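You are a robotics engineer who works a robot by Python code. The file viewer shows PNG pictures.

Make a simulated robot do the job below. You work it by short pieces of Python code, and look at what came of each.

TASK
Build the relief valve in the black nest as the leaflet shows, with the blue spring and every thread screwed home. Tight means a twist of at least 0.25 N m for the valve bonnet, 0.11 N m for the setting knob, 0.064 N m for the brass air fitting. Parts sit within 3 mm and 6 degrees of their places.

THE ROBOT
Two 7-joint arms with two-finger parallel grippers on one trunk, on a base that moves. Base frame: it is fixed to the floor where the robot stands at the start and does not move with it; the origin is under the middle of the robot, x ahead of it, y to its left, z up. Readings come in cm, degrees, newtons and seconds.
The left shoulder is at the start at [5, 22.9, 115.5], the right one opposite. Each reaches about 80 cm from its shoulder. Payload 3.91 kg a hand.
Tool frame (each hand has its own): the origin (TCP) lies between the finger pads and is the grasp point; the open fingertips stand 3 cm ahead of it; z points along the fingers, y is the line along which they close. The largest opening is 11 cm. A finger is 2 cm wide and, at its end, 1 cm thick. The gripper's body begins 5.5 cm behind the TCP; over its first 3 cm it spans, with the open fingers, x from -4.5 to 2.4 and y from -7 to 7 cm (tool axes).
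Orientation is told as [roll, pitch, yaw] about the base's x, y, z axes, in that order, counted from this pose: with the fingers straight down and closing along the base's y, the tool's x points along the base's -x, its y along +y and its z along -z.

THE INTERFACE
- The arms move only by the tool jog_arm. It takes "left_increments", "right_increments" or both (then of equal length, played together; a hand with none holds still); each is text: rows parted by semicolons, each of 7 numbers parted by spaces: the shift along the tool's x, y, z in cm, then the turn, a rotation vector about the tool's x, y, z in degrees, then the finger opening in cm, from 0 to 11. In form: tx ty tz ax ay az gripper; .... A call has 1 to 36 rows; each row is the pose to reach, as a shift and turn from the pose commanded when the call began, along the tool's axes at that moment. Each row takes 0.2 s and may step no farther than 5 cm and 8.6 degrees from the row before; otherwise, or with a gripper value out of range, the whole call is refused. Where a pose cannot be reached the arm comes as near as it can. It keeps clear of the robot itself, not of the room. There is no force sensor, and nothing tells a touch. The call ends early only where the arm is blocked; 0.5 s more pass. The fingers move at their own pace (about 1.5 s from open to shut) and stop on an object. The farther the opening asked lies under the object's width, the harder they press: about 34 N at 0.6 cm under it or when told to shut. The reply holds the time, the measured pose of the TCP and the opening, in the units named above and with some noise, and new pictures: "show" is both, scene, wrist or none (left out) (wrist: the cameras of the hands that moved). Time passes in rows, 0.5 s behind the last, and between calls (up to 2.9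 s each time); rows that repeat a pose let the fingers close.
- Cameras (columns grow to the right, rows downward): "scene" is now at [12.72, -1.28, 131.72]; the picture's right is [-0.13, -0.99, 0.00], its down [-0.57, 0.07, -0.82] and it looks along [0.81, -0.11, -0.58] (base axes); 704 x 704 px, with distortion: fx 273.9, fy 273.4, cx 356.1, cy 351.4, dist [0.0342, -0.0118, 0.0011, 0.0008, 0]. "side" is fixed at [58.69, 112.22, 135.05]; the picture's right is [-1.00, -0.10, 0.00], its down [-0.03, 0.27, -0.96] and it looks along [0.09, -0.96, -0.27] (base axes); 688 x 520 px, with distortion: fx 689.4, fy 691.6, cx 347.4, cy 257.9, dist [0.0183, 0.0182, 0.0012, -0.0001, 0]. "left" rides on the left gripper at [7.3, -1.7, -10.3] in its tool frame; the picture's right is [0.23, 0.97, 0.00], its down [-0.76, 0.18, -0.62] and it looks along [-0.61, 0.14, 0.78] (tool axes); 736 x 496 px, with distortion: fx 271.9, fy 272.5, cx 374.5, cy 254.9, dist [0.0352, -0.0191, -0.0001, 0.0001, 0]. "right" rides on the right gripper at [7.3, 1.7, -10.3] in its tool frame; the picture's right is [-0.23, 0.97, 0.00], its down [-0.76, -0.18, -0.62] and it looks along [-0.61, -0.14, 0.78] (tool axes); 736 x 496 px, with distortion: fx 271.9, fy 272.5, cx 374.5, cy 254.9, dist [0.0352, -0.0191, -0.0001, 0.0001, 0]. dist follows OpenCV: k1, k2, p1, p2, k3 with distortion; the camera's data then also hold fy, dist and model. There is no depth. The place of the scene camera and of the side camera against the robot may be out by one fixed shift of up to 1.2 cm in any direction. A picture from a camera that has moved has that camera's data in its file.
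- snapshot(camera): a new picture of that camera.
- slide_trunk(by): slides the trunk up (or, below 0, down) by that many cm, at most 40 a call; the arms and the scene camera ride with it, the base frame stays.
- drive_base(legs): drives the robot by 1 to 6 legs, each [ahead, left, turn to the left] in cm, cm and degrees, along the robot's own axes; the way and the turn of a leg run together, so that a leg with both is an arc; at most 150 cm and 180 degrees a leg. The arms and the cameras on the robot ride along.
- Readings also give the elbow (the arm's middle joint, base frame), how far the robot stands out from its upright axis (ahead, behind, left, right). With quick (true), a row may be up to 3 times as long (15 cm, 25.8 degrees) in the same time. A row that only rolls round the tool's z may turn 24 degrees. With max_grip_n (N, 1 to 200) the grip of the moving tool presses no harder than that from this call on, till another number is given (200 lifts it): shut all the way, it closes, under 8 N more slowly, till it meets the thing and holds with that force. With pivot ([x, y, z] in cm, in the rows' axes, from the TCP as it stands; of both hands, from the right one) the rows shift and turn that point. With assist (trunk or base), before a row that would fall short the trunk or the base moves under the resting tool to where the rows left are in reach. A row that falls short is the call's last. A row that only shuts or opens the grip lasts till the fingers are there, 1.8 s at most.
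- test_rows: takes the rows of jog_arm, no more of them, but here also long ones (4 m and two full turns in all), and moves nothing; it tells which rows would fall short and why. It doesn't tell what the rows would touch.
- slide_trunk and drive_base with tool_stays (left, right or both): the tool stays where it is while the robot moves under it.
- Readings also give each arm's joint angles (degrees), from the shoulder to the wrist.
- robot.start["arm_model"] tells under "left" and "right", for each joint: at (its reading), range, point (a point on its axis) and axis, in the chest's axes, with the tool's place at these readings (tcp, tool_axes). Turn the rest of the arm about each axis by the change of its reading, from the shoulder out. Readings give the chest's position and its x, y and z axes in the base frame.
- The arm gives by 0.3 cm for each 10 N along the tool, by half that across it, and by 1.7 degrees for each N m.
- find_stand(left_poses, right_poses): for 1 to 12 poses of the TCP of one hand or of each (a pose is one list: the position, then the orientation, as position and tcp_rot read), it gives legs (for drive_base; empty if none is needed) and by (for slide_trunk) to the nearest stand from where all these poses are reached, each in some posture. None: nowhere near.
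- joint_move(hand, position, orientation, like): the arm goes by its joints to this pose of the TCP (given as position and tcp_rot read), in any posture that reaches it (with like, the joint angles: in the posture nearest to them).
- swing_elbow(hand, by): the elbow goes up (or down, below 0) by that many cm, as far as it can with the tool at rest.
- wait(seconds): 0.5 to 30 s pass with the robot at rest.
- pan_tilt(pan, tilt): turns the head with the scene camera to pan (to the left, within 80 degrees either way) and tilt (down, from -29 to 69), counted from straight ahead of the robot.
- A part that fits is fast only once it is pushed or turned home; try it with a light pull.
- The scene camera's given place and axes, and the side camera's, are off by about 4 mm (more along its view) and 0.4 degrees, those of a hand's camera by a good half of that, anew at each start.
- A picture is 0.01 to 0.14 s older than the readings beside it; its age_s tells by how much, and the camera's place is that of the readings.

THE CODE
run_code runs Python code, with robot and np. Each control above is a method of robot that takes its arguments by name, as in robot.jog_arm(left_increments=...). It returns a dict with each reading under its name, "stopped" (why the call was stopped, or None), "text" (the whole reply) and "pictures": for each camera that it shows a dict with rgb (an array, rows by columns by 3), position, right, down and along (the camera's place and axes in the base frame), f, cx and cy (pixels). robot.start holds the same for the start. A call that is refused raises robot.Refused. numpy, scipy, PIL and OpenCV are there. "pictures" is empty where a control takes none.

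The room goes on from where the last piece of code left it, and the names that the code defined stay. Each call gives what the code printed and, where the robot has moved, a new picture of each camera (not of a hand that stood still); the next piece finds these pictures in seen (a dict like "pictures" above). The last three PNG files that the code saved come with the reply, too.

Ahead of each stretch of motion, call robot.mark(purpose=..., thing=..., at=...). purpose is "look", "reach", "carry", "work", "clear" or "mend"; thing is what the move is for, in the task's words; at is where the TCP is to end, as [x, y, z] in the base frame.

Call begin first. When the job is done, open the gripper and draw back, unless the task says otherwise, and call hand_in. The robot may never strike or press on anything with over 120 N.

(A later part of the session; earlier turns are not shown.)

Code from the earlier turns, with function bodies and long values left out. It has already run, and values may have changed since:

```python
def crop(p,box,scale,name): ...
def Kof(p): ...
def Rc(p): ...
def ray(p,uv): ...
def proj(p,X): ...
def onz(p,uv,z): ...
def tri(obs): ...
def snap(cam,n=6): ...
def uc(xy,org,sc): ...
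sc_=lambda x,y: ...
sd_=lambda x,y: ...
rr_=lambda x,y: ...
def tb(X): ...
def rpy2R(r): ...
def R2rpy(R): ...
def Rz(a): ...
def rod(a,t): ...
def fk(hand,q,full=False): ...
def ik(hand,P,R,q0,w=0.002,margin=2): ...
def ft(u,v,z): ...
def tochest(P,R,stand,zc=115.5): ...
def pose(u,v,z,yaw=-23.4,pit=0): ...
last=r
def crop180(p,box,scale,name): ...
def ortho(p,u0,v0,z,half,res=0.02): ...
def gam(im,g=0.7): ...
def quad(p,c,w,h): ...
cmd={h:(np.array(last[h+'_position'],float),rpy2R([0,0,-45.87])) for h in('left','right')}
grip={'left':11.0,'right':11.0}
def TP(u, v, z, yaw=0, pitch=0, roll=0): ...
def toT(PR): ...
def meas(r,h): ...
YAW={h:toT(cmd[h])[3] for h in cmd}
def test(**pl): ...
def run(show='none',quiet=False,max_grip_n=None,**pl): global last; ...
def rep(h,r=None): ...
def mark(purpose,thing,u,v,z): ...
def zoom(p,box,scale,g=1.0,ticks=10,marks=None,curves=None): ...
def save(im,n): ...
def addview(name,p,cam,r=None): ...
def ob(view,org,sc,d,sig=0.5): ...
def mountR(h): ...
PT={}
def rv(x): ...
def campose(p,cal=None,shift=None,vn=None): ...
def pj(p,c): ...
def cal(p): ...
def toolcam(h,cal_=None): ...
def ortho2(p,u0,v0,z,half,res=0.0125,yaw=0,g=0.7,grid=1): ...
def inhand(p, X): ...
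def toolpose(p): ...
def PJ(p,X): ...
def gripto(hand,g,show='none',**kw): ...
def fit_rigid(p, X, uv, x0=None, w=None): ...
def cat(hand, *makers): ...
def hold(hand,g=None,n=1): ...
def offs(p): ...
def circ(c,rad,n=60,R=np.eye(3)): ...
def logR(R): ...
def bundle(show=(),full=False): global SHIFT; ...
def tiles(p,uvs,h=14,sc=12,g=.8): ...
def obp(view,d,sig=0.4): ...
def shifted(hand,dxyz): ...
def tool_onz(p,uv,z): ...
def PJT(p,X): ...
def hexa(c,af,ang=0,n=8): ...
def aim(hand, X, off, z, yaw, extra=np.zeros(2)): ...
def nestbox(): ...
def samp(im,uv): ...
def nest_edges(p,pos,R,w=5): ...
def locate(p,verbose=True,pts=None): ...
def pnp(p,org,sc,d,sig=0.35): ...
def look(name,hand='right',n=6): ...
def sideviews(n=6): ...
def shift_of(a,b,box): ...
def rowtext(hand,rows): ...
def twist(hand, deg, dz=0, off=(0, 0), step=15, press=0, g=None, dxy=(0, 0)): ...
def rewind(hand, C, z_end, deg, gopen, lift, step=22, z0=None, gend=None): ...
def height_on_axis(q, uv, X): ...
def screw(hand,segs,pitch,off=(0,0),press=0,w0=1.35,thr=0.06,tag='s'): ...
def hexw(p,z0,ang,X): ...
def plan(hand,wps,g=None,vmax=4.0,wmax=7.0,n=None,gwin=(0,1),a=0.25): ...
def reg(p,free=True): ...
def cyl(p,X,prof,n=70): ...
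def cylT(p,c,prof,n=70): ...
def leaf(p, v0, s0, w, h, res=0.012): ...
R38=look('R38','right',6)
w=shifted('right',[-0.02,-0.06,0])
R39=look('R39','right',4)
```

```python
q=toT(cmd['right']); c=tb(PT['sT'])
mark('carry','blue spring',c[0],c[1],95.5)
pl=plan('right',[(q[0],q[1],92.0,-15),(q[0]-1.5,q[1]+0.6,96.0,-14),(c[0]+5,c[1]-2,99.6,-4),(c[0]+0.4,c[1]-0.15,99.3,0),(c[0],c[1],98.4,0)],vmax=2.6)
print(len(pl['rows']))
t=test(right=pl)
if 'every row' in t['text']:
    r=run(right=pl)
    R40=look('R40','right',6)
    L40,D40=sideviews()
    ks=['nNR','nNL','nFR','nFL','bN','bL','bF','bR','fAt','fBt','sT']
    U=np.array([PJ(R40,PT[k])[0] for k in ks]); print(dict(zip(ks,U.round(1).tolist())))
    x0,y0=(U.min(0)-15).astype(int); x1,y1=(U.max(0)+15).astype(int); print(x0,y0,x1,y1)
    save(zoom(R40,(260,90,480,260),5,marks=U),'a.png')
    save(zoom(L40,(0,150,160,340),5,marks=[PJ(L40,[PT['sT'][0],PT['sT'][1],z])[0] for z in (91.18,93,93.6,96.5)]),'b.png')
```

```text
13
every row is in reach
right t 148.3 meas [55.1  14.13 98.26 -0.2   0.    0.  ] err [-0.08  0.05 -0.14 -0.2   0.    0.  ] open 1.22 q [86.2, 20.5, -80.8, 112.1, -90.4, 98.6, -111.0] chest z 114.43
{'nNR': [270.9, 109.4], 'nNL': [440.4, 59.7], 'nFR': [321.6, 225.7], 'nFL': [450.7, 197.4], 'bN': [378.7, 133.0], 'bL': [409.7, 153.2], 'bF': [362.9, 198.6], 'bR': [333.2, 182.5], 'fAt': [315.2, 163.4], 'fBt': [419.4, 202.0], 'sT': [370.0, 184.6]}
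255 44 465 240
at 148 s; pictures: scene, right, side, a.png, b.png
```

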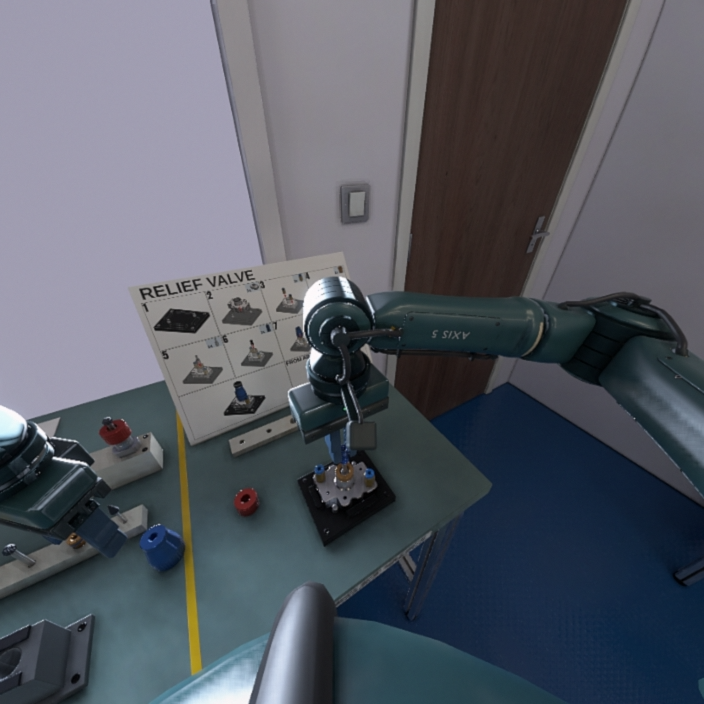

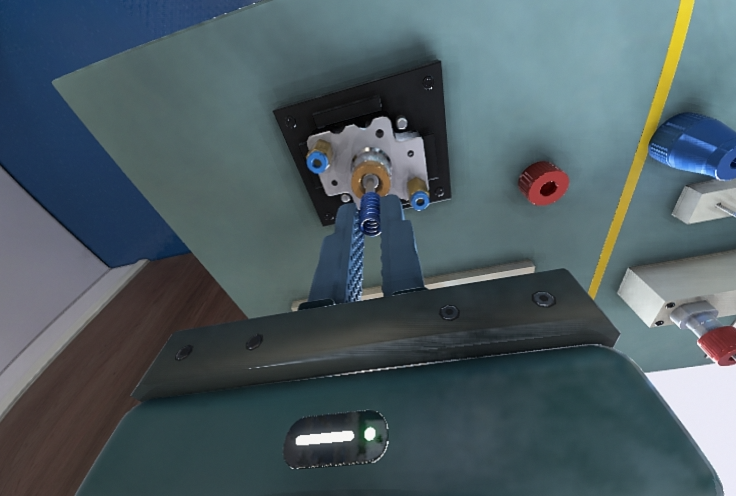

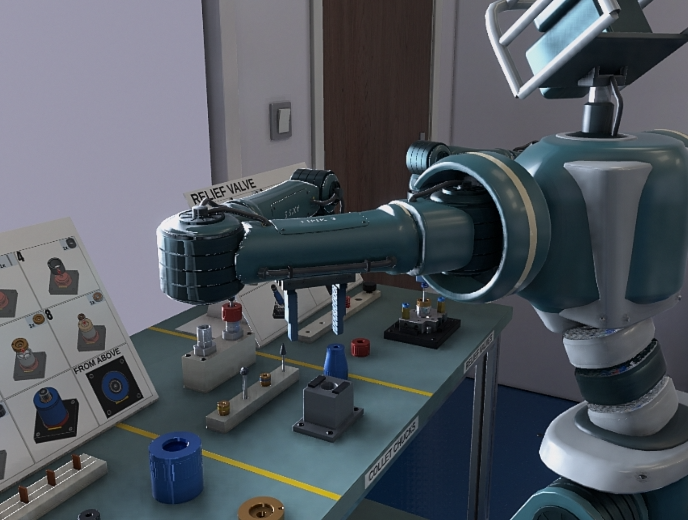

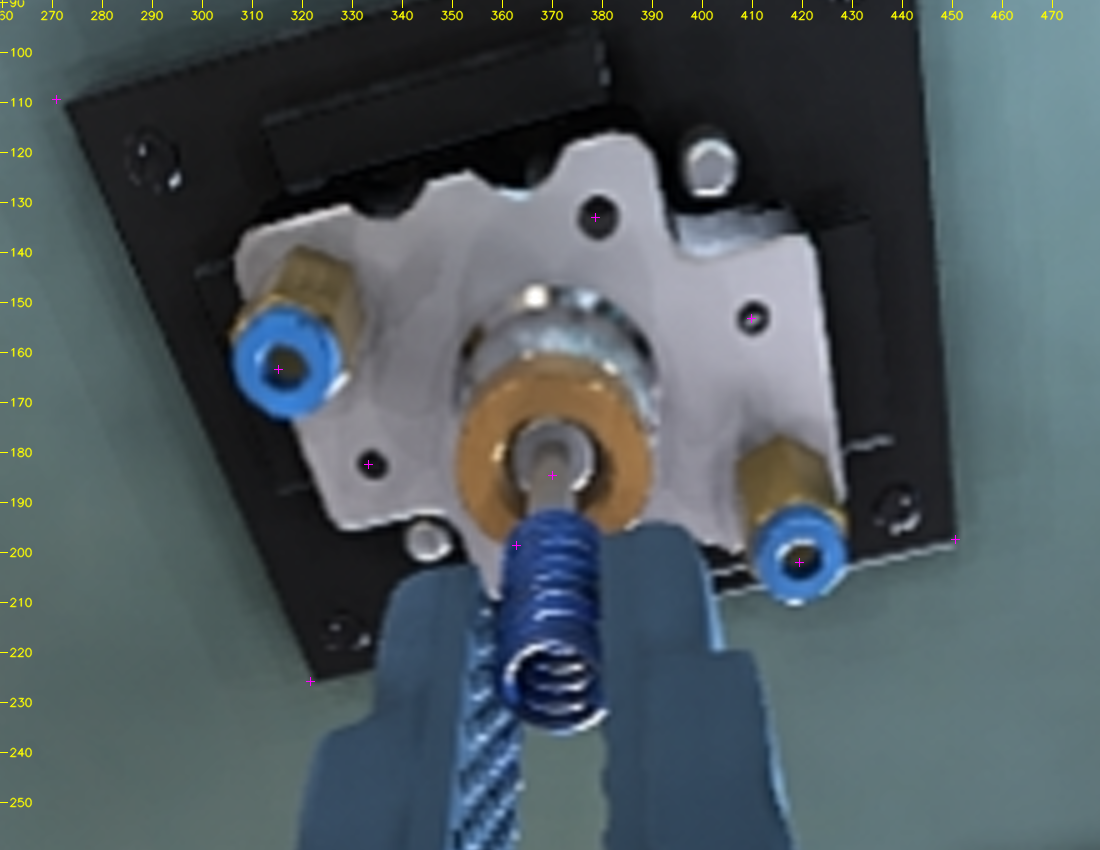

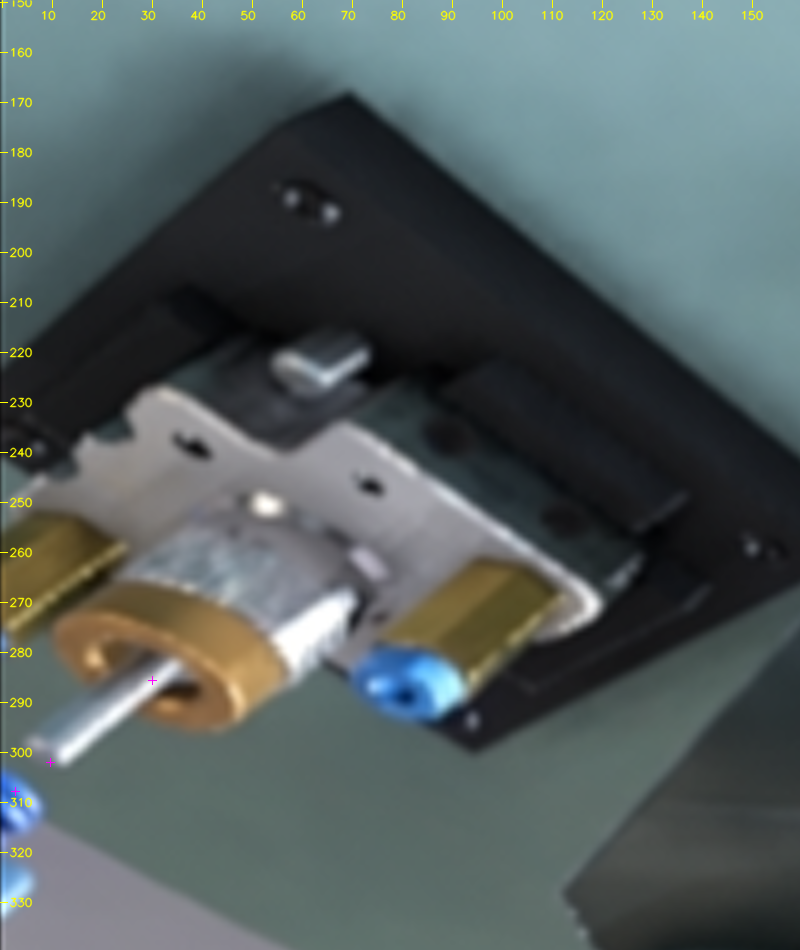

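```python
q40=pnp(R40,(260,90),5,dict(nNR=(64,104),nFR=(315,680),nFL=(955,543),bN=(598,217),bL=(752,318),bR=(372,465),fAt=(286,364),fBt=(801,557)))
for z in (90.7,91.18,93.0): print(z,inhand(q40,[PT['sT'][0],PT['sT'][1],z]).round(2))
save(zoom(q40,(335,150,405,245),10,curves=cylT(q40,(0,0),[(1.9,0.64),(4.8,0.64)])+cyl(q40,PT['sT'],[(91.18,1.33),(93.0,0.28)])),'a.png')
save(zoom(q40,(335,150,405,245),10),'b.png')
save(zoom(D40,(395,270,455,340),11),'c.png')
```

```text
pnp res [ 0.  -0.5 -0.1 -0.2  0.2 -1.1  0.1  0.2  0.1  0.1  0.1 -0.3 -0.4  1.  -0.1  0.6] tool [55.15  14.14  98.391 -0.181  0.069  0.092] vs cmd [-0.027  0.058 -0.009 -0.181  0.069  0.092]
90.7 [-0.04 -0.07  7.69]
91.18 [-0.04 -0.07  7.21]
93.0 [-0.03 -0.07  5.39]
at 148 s; pictures: a.png, b.png, c.png
```

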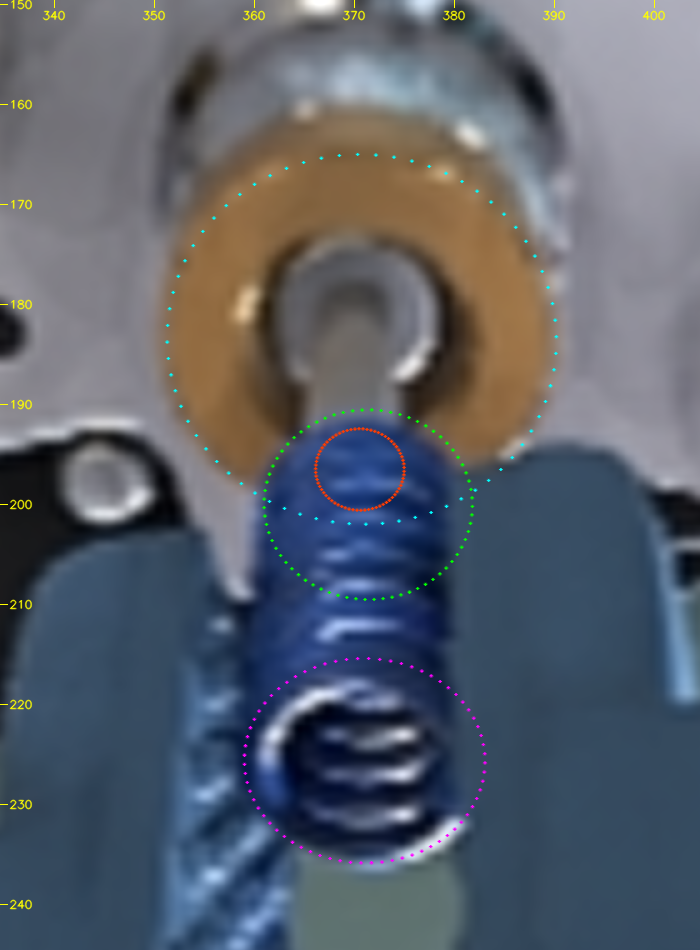

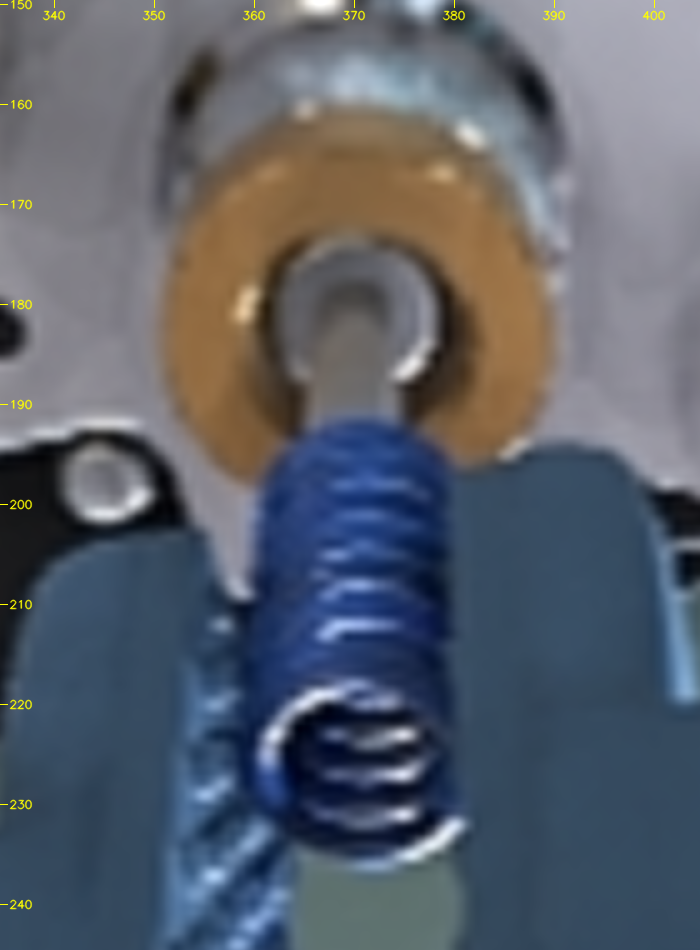

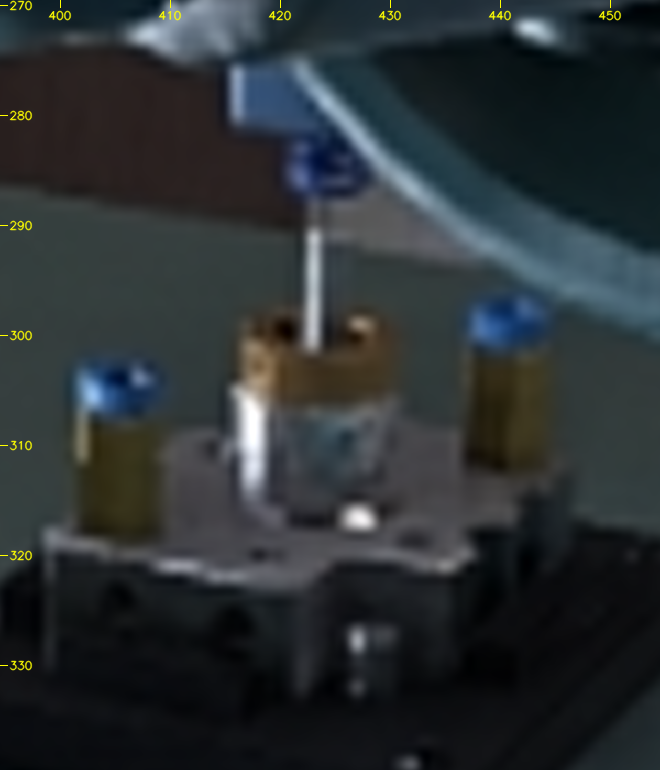

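```python
q=toT(cmd['right'])
r=run(right=plan('right',[(q[0],q[1],95.6,0)],vmax=0.6))
R41=look('R41','right',6)
L41,D41=sideviews()
ks=['nNR','nNL','nFR','nFL','bN','bL','bF','bR','fAt','fBt','sT']
U=np.array([PJ(R41,PT[k])[0] for k in ks]); print(dict(zip(ks,U.round(1).tolist())))
save(zoom(R41,(260,100,480,270),5,marks=U),'a.png')
save(zoom(L41,(0,240,90,340),9,marks=[PJ(L41,[PT['sT'][0],PT['sT'][1],z])[0] for z in (91.18,93,93.6)]),'b.png')
save(zoom(D41,(395,270,455,340),11),'c.png')
```

```text
right t 149.8 meas [55.24 14.23 95.64 -0.2   0.    0.  ] err [ 0.07  0.15  0.04 -0.2   0.    0.  ] open 1.22 q [83.6, 20.6, -83.3, 112.1, -93.9, 96.4, -111.5] chest z 114.43
{'nNR': [259.0, 116.8], 'nNL': [449.4, 61.3], 'nFR': [317.3, 241.1], 'nFL': [458.2, 211.5], 'bN': [379.5, 143.7], 'bL': [414.2, 165.8], 'bF': [361.9, 214.4], 'bR': [328.9, 197.2], 'fAt': [307.3, 179.2], 'fBt': [425.1, 220.9], 'sT': [369.6, 202.3]}
at 150 s; pictures: scene, right, side, a.png, b.png, c.png
```

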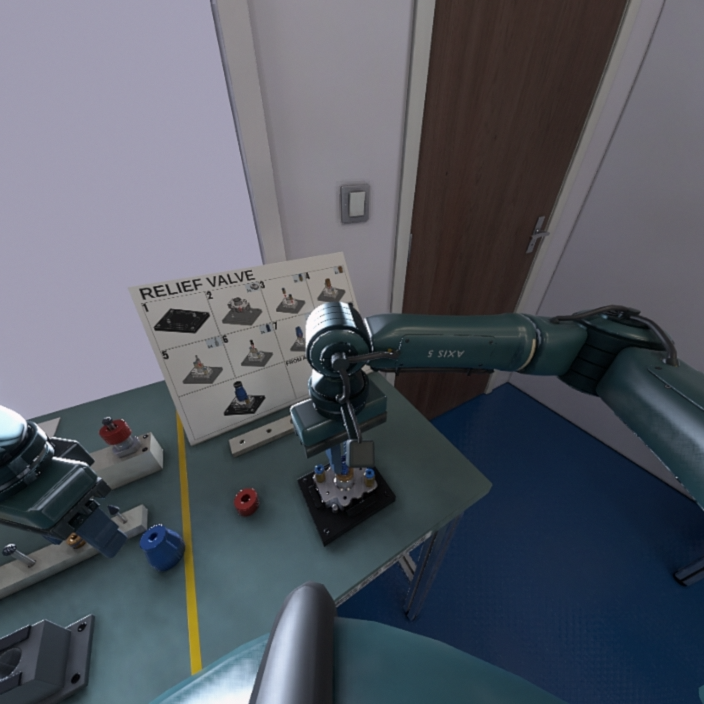

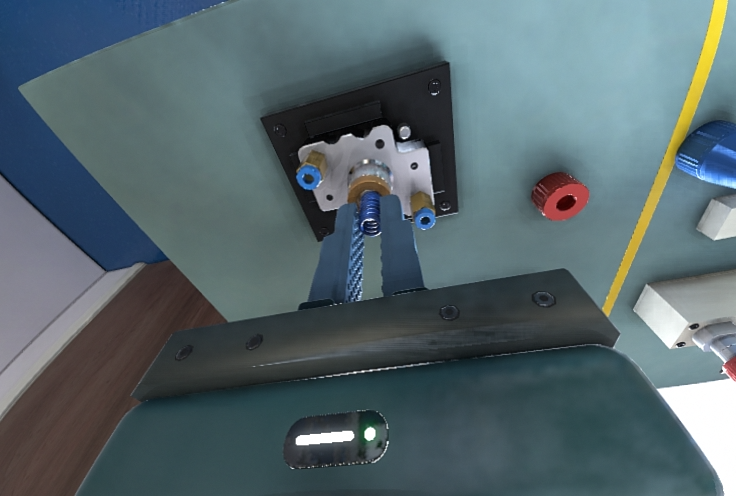

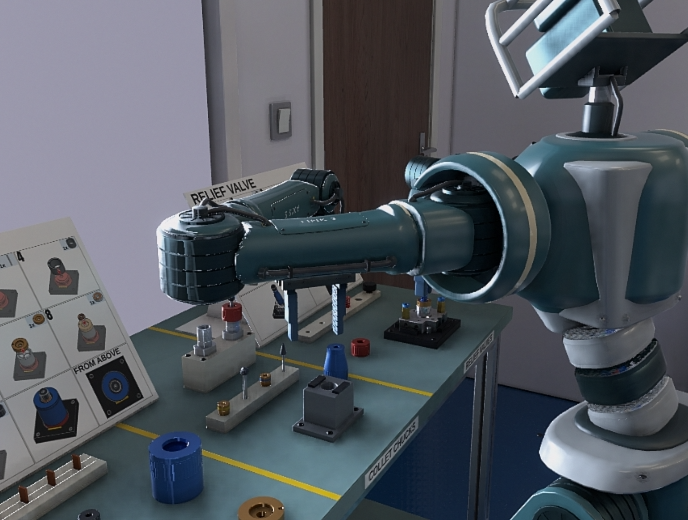

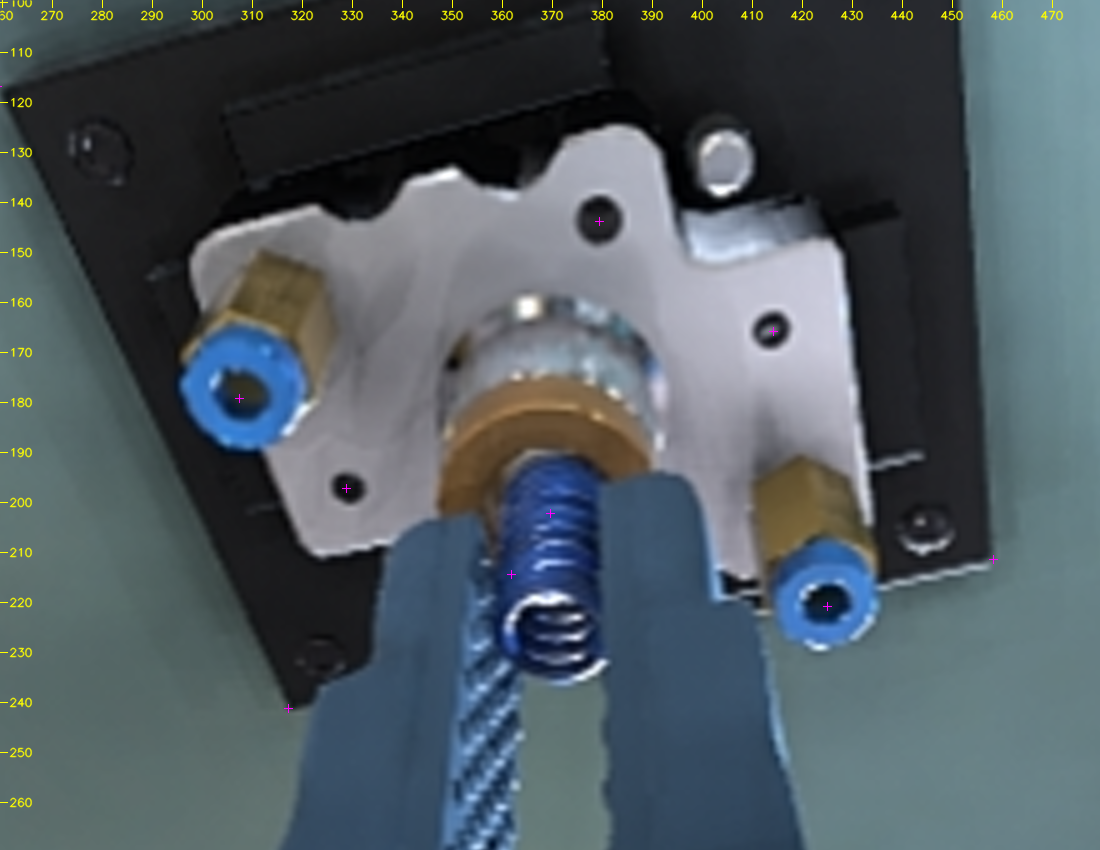

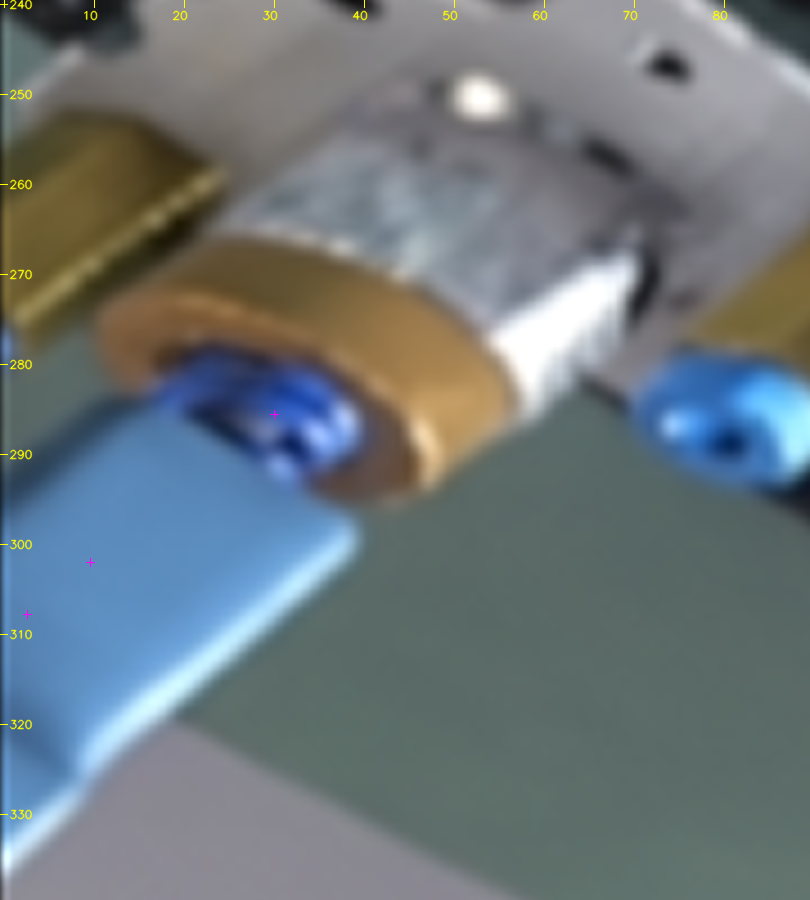

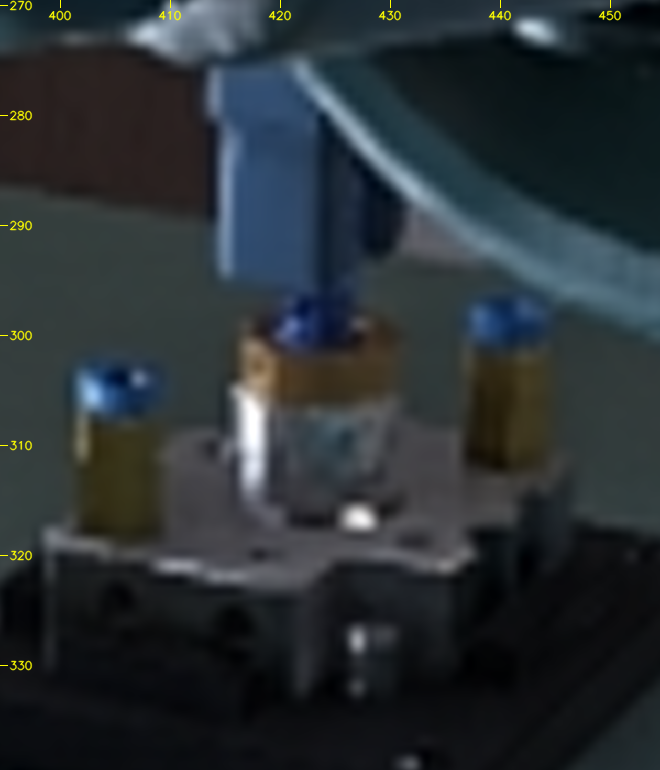

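```python
save(L41['rgb'],'a.png')
u=PJ(L41,PT['bonnet'])[0]; print(u)
save(zoom(L41,(u[0]-55,u[1]-75,u[0]+55,u[1]+35),8,g=0.8),'b.png')
u=PJ(D41,PT['bonnet'])[0]; print(u)
save(zoom(D41,(u[0]-30,u[1]-15,u[0]+45,u[1]+50),11,g=0.8),'c.png')
```

```text
[310.1   204.557]
[335.28  346.335]
at 150 s; pictures: a.png, b.png, c.png
```

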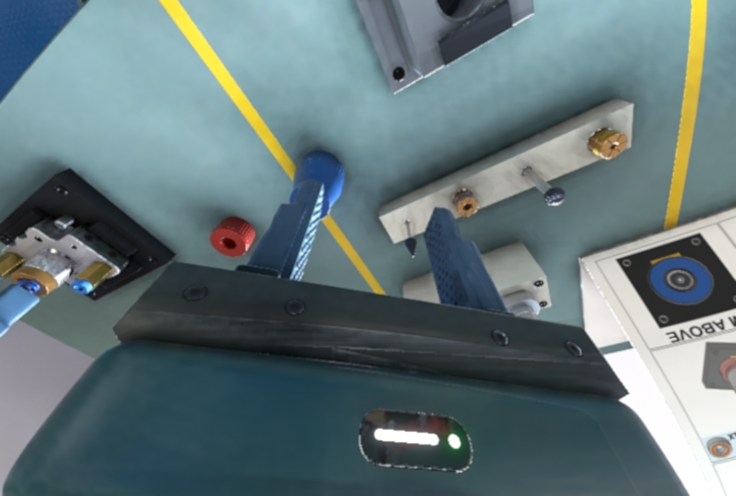

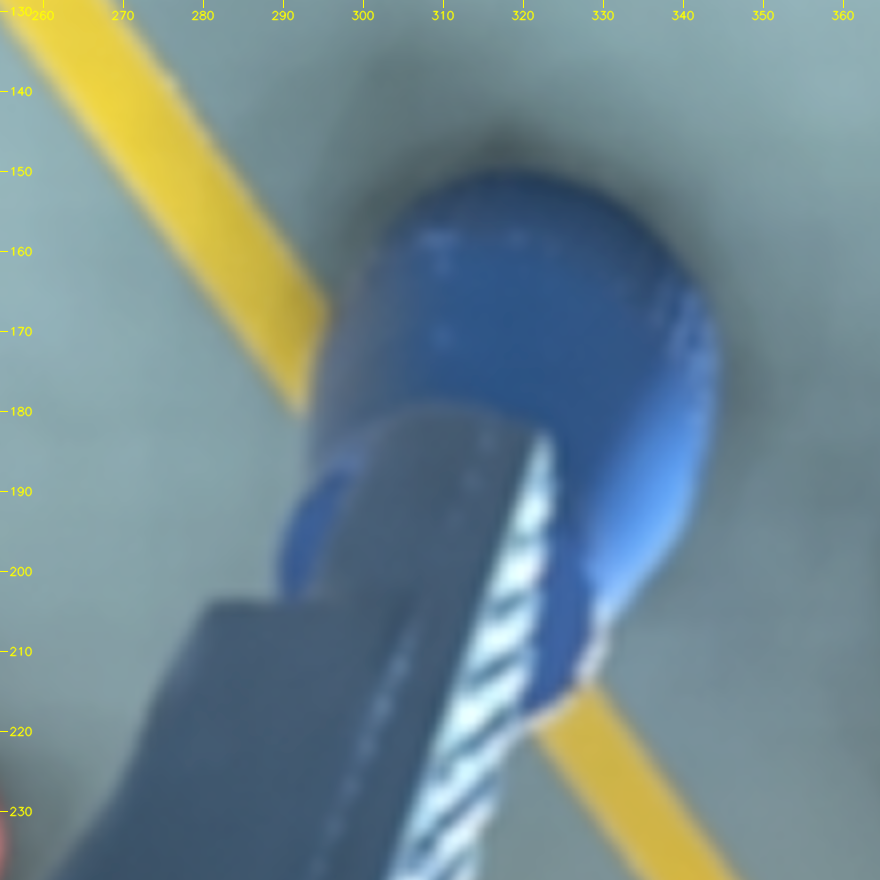

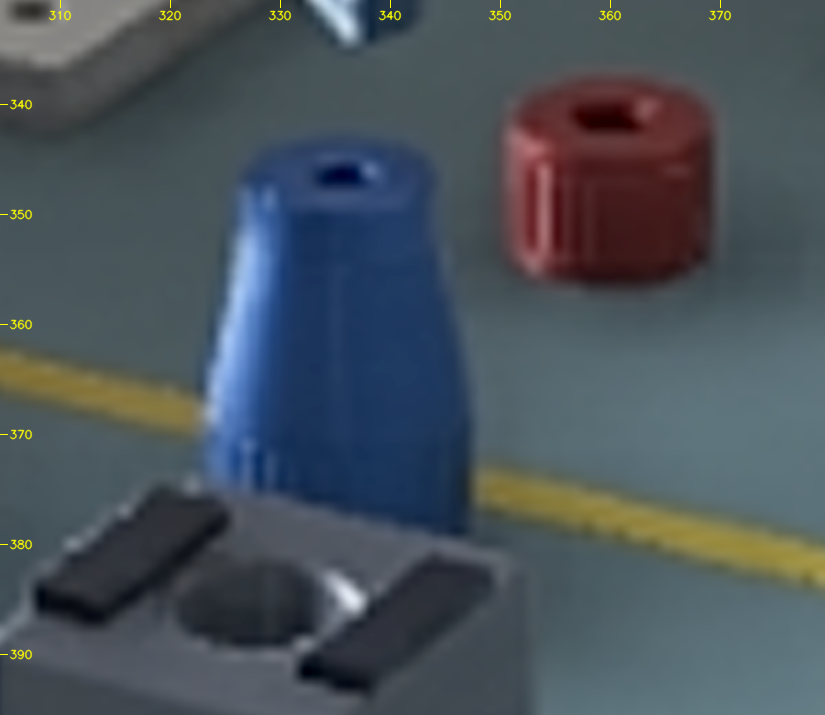

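```python
q=toT(cmd['right'])
r=run(right=cat('right',lambda:plan('right',[(q[0],q[1],95.47,0)],n=2)))
mark('clear','blue spring',71.0,-2.5,96.5)
pl=cat('right',lambda:hold('right',2.6),
       lambda:plan('right',[(q[0],q[1],97.6,0),(q[0]+3,q[1]-3,99.5,1),(71.0,-2.5,96.5,8)],g=4.6,vmax=3.0,gwin=(0.2,0.9)))
t=test(right=pl)
if 'every row' in t['text']:
    r=run(right=pl)
    R42=look('R42','right',6)
    L42,D42=sideviews()
    save(zoom(L42,(0,240,90,340),9,marks=[PJ(L42,[PT['sT'][0],PT['sT'][1],z])[0] for z in (91.18,93,93.6)]),'b.png')
    save(zoom(D42,(395,270,455,340),11,marks=[PJ(D42,[PT['sT'][0],PT['sT'][1],z])[0] for z in (91.18,93,93.6)]),'c.png')
```

```text
right t 150.6 meas [55.19 14.07 95.45 -0.2   0.    0.  ] err [ 0.02 -0.02 -0.02 -0.2   0.    0.  ] open 1.22 q [83.5, 20.7, -83.4, 112.1, -94.1, 96.2, -111.5] chest z 114.43
every row is in reach
right t 154.1 meas [70.95 -2.68 96.5   7.8  -0.2   0.1 ] err [-0.05 -0.18  0.   -0.2  -0.2   0.1 ] open 4.58 q [86.8, 20.1, -82.1, 66.3, -95.5, 94.8, -164.4] chest z 114.43
at 154 s; pictures: scene, right, side, b.png, c.png
```

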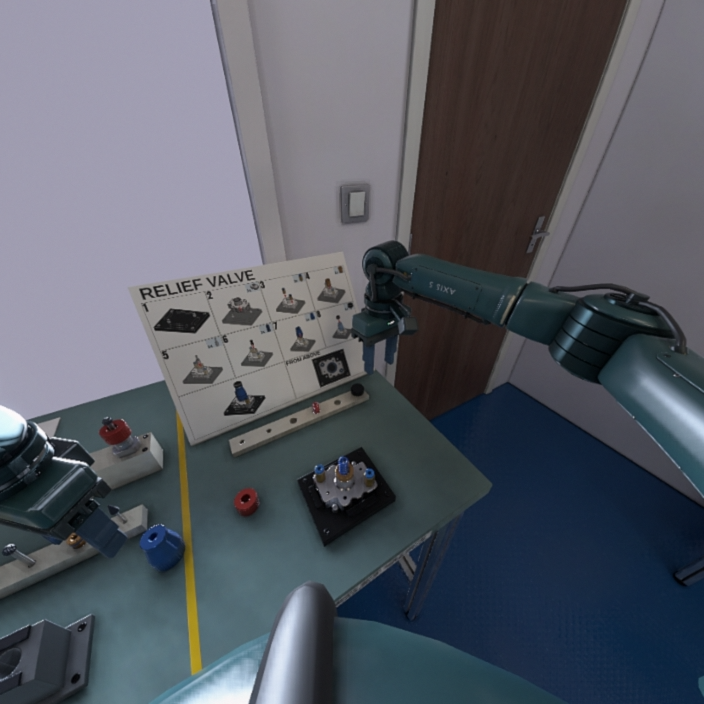

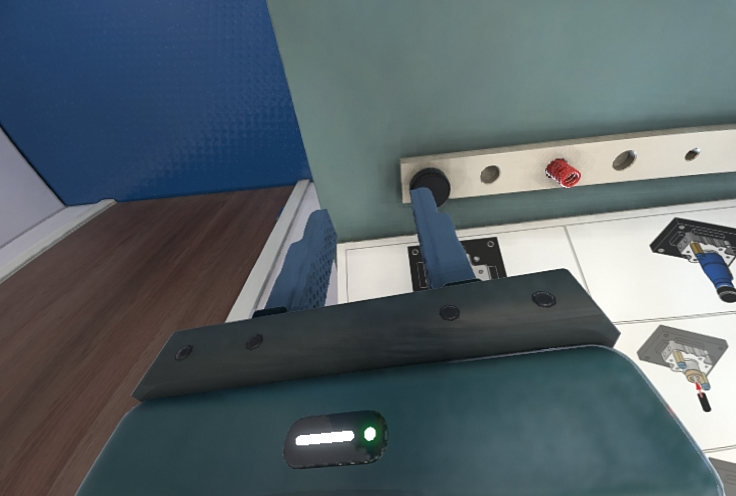

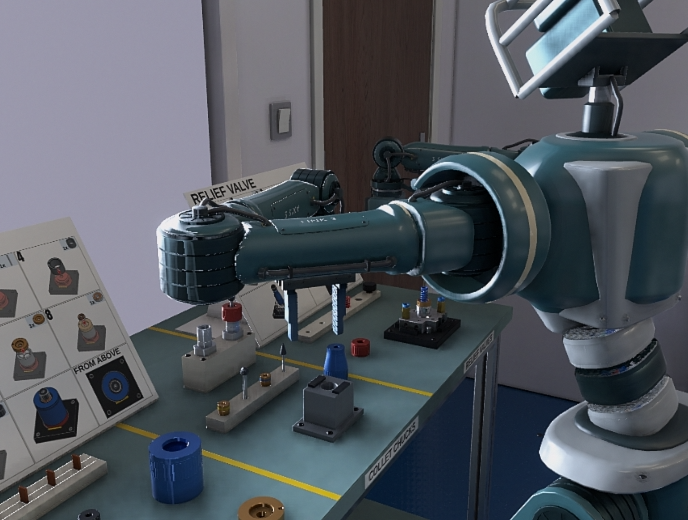

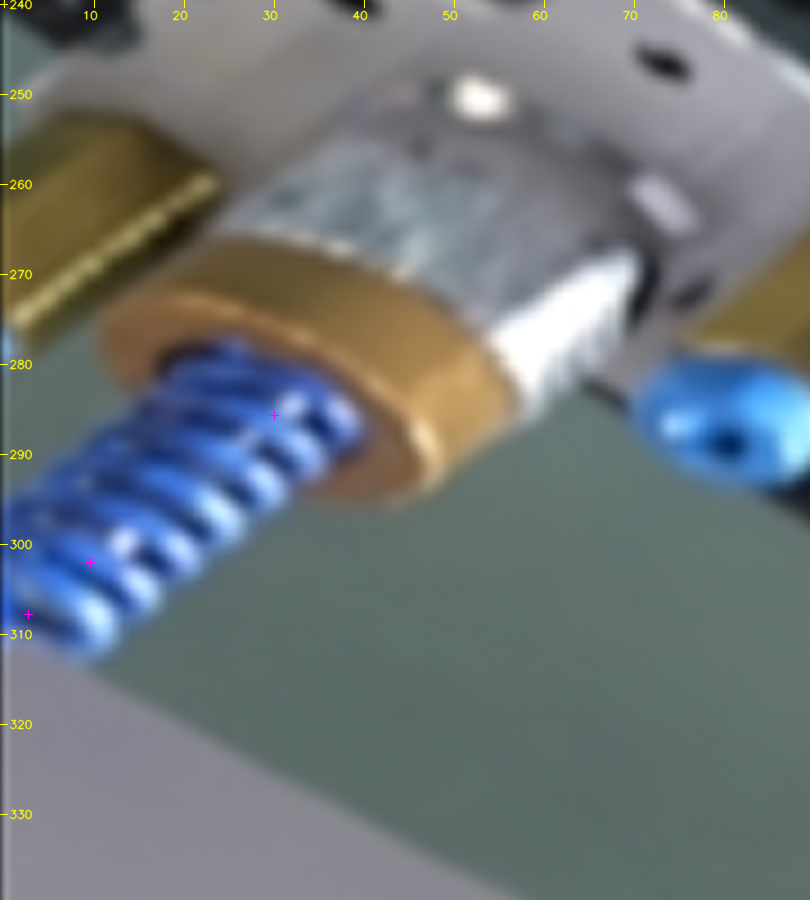

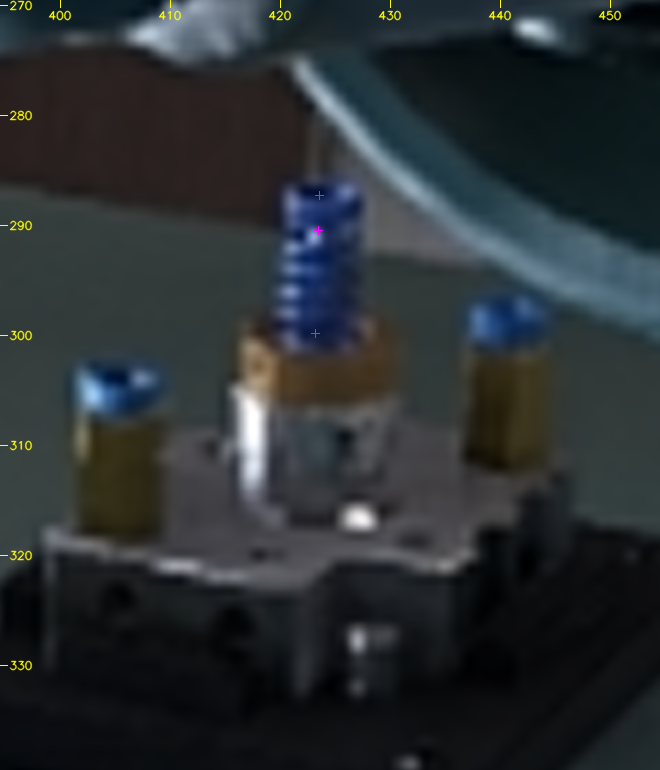

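```python
B=ft(59.72,38.8,90.25)
prof=[(90.25,1.36),(89.5,1.36),(86.7,1.88),(84.7,1.88)]
u=PJ(L42,B)[0]
save(zoom(L42,(u[0]-45,u[1]-65,u[0]+50,u[1]+30),9,g=0.8,curves=cyl(L42,B,prof)),'a.png')
u=PJ(D42,B)[0]
save(zoom(D42,(u[0]-25,u[1]-12,u[0]+25,u[1]+45),14,g=0.8,curves=cyl(D42,B,prof)),'b.png')
u=PJ(q40,B)[0];print(u)
save(zoom(q40,(636,95,736,200),9,g=0.8,curves=cyl(q40,B,prof)),'c.png')
```

```text
[735.932 160.697]
at 154 s; pictures: a.png, b.png, c.png
```

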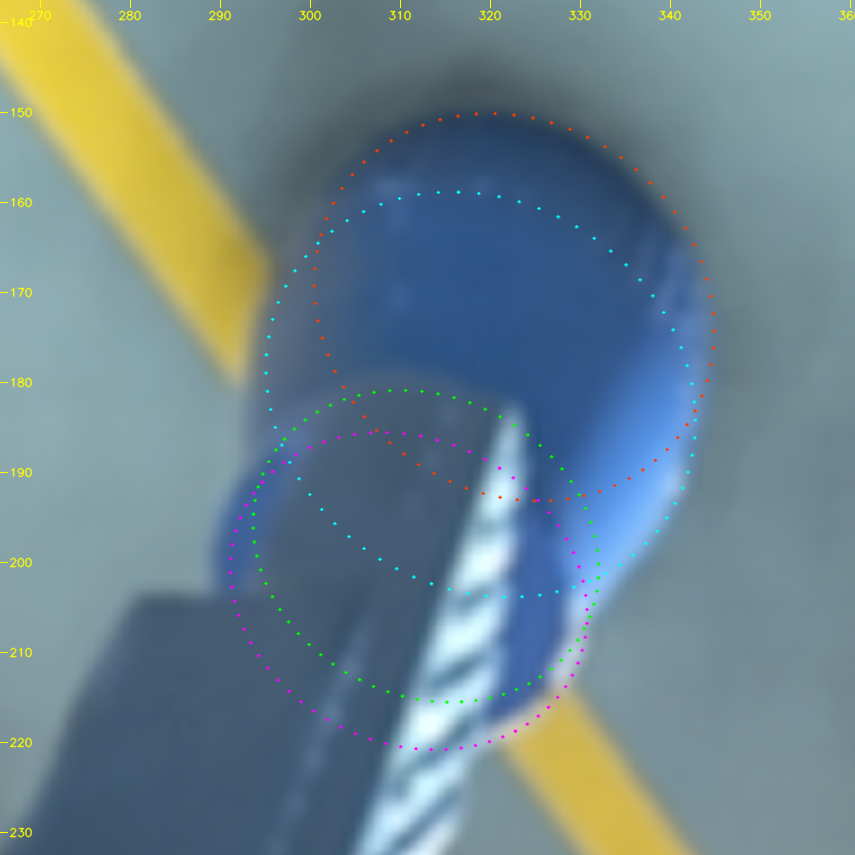

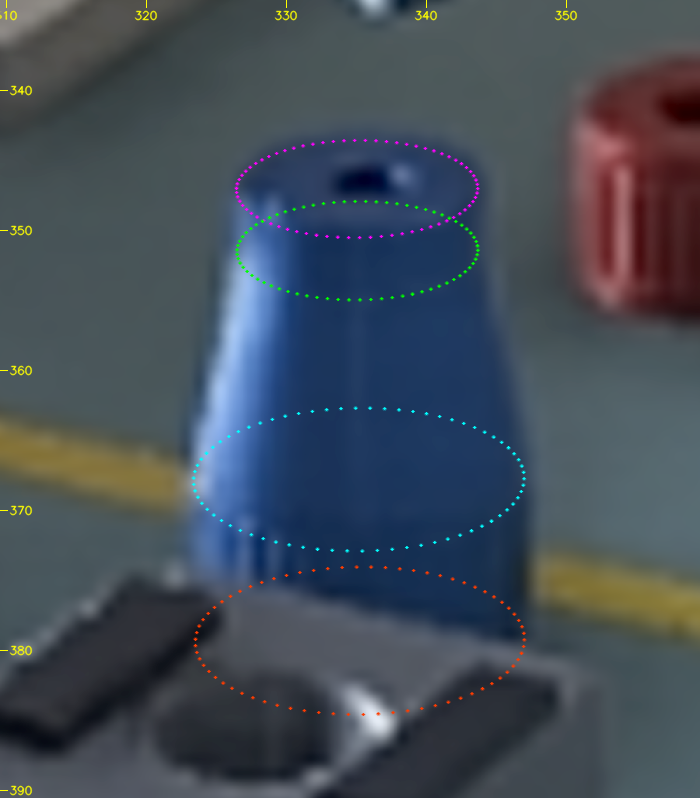

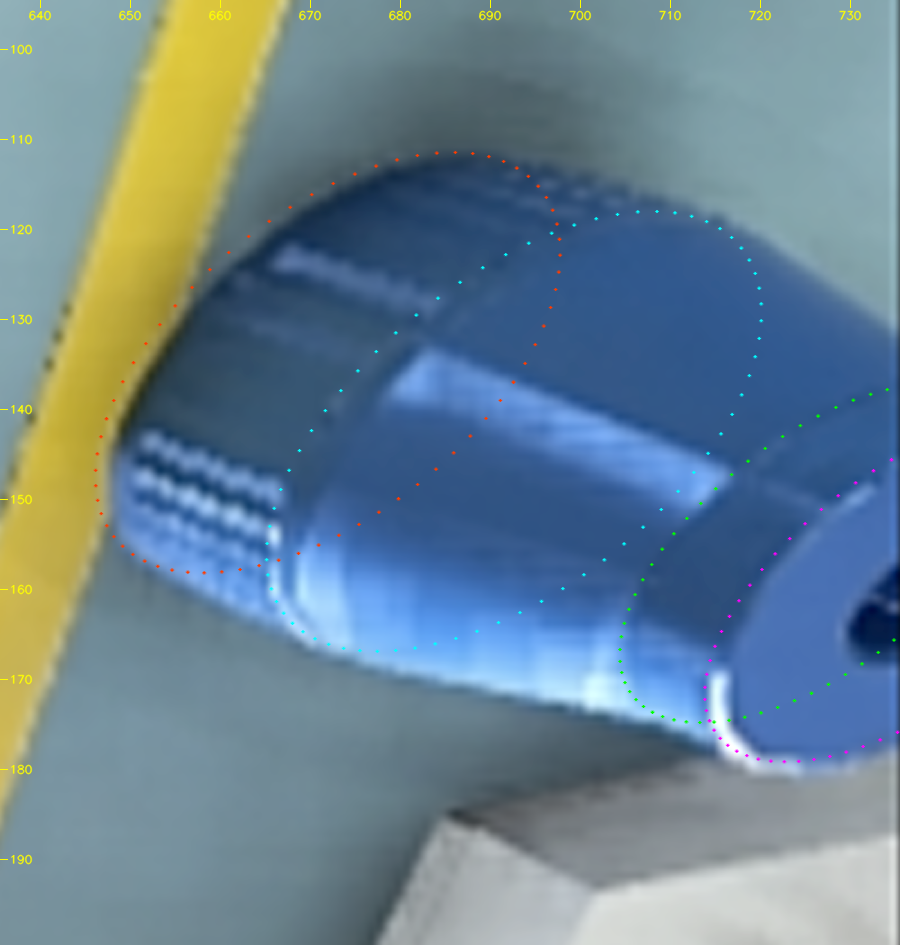

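```python
c=tb(PT['bT'])
arm=robot.start['arm_model']['left']
print([ (j['range']) for j in arm['joints']] if 'joints' in arm else arm.keys())
print(last['left_joints'] if 'left_joints' in last else [k for k in last if 'left' in k])
def coarse(hand,wps,g):
    return dict(rows=[(*TP(*w),g) for w in wps],yaw=wps[-1][3])
wps=[(60,41,96,15),(59.72,38.75,94.3,70),(59.72,38.75,92.5,70),(59.7,38,98,100),(57,25,103,165),(c[0],c[1],102.2,228),(c[0],c[1],97,228)]+[(c[0],c[1],96.6,228-40*i) for i in range(1,9)]+[(c[0],c[1],96.4,-102)]
t=test(left=coarse('left',wps,4.2))
```

```text
dict_keys(['at', 'range', 'point', 'axis', 'slides', 'tcp', 'tool_axes'])
['left_position', 'left_tcp_rot', 'left_opening', 'left_joint angles', 'left_elbow', 'trunk travel left (down, up)']
every row is in reach
at 154 s; pictures: scene, side
```

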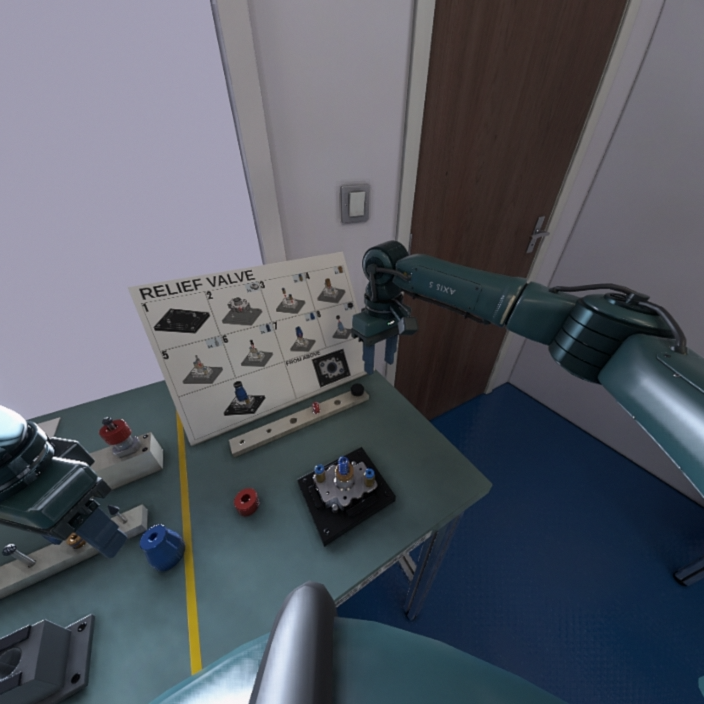

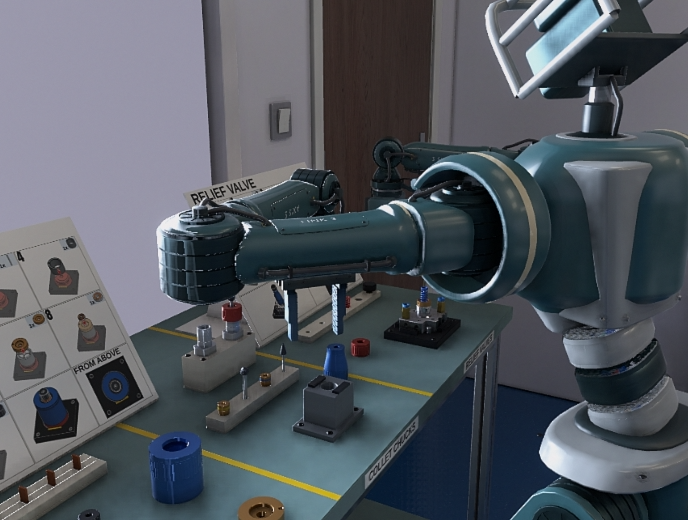

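```python
mark('reach','valve bonnet',59.72,38.75,92.5)
pl=plan('left',[(59.9,39.6,95.6,35),(59.72,38.75,93.9,70)],g=4.2,vmax=1.5,wmax=8.0,a=0.2)
print(len(pl['rows']))
t=test(left=pl)
if 'every row' in t['text']:
    r=run(left=pl)
    L43=look('L43','left',6)
    B=ft(59.72,38.75,90.33)
    prof=[(90.33,1.40),(89.5,1.40),(86.85,1.92),(84.7,1.92)]
    save(zoom(L43,(315,135,435,265),7,g=0.8,curves=cyl(L43,B,prof)),'a.png')
    save(zoom(L43,(315,135,435,265),7,g=0.8),'b.png')
```

```text
17
every row is in reach
left t 157.9 meas [59.79 38.79 93.79 69.9  -0.1   0.  ] err [ 0.07  0.04 -0.11 -0.1  -0.1   0.  ] open 4.22 q [85.1, 65.5, -88.9, 137.4, -93.9, 89.3, -15.6] chest z 114.63
at 158 s; pictures: scene, left, side, a.png, b.png
```

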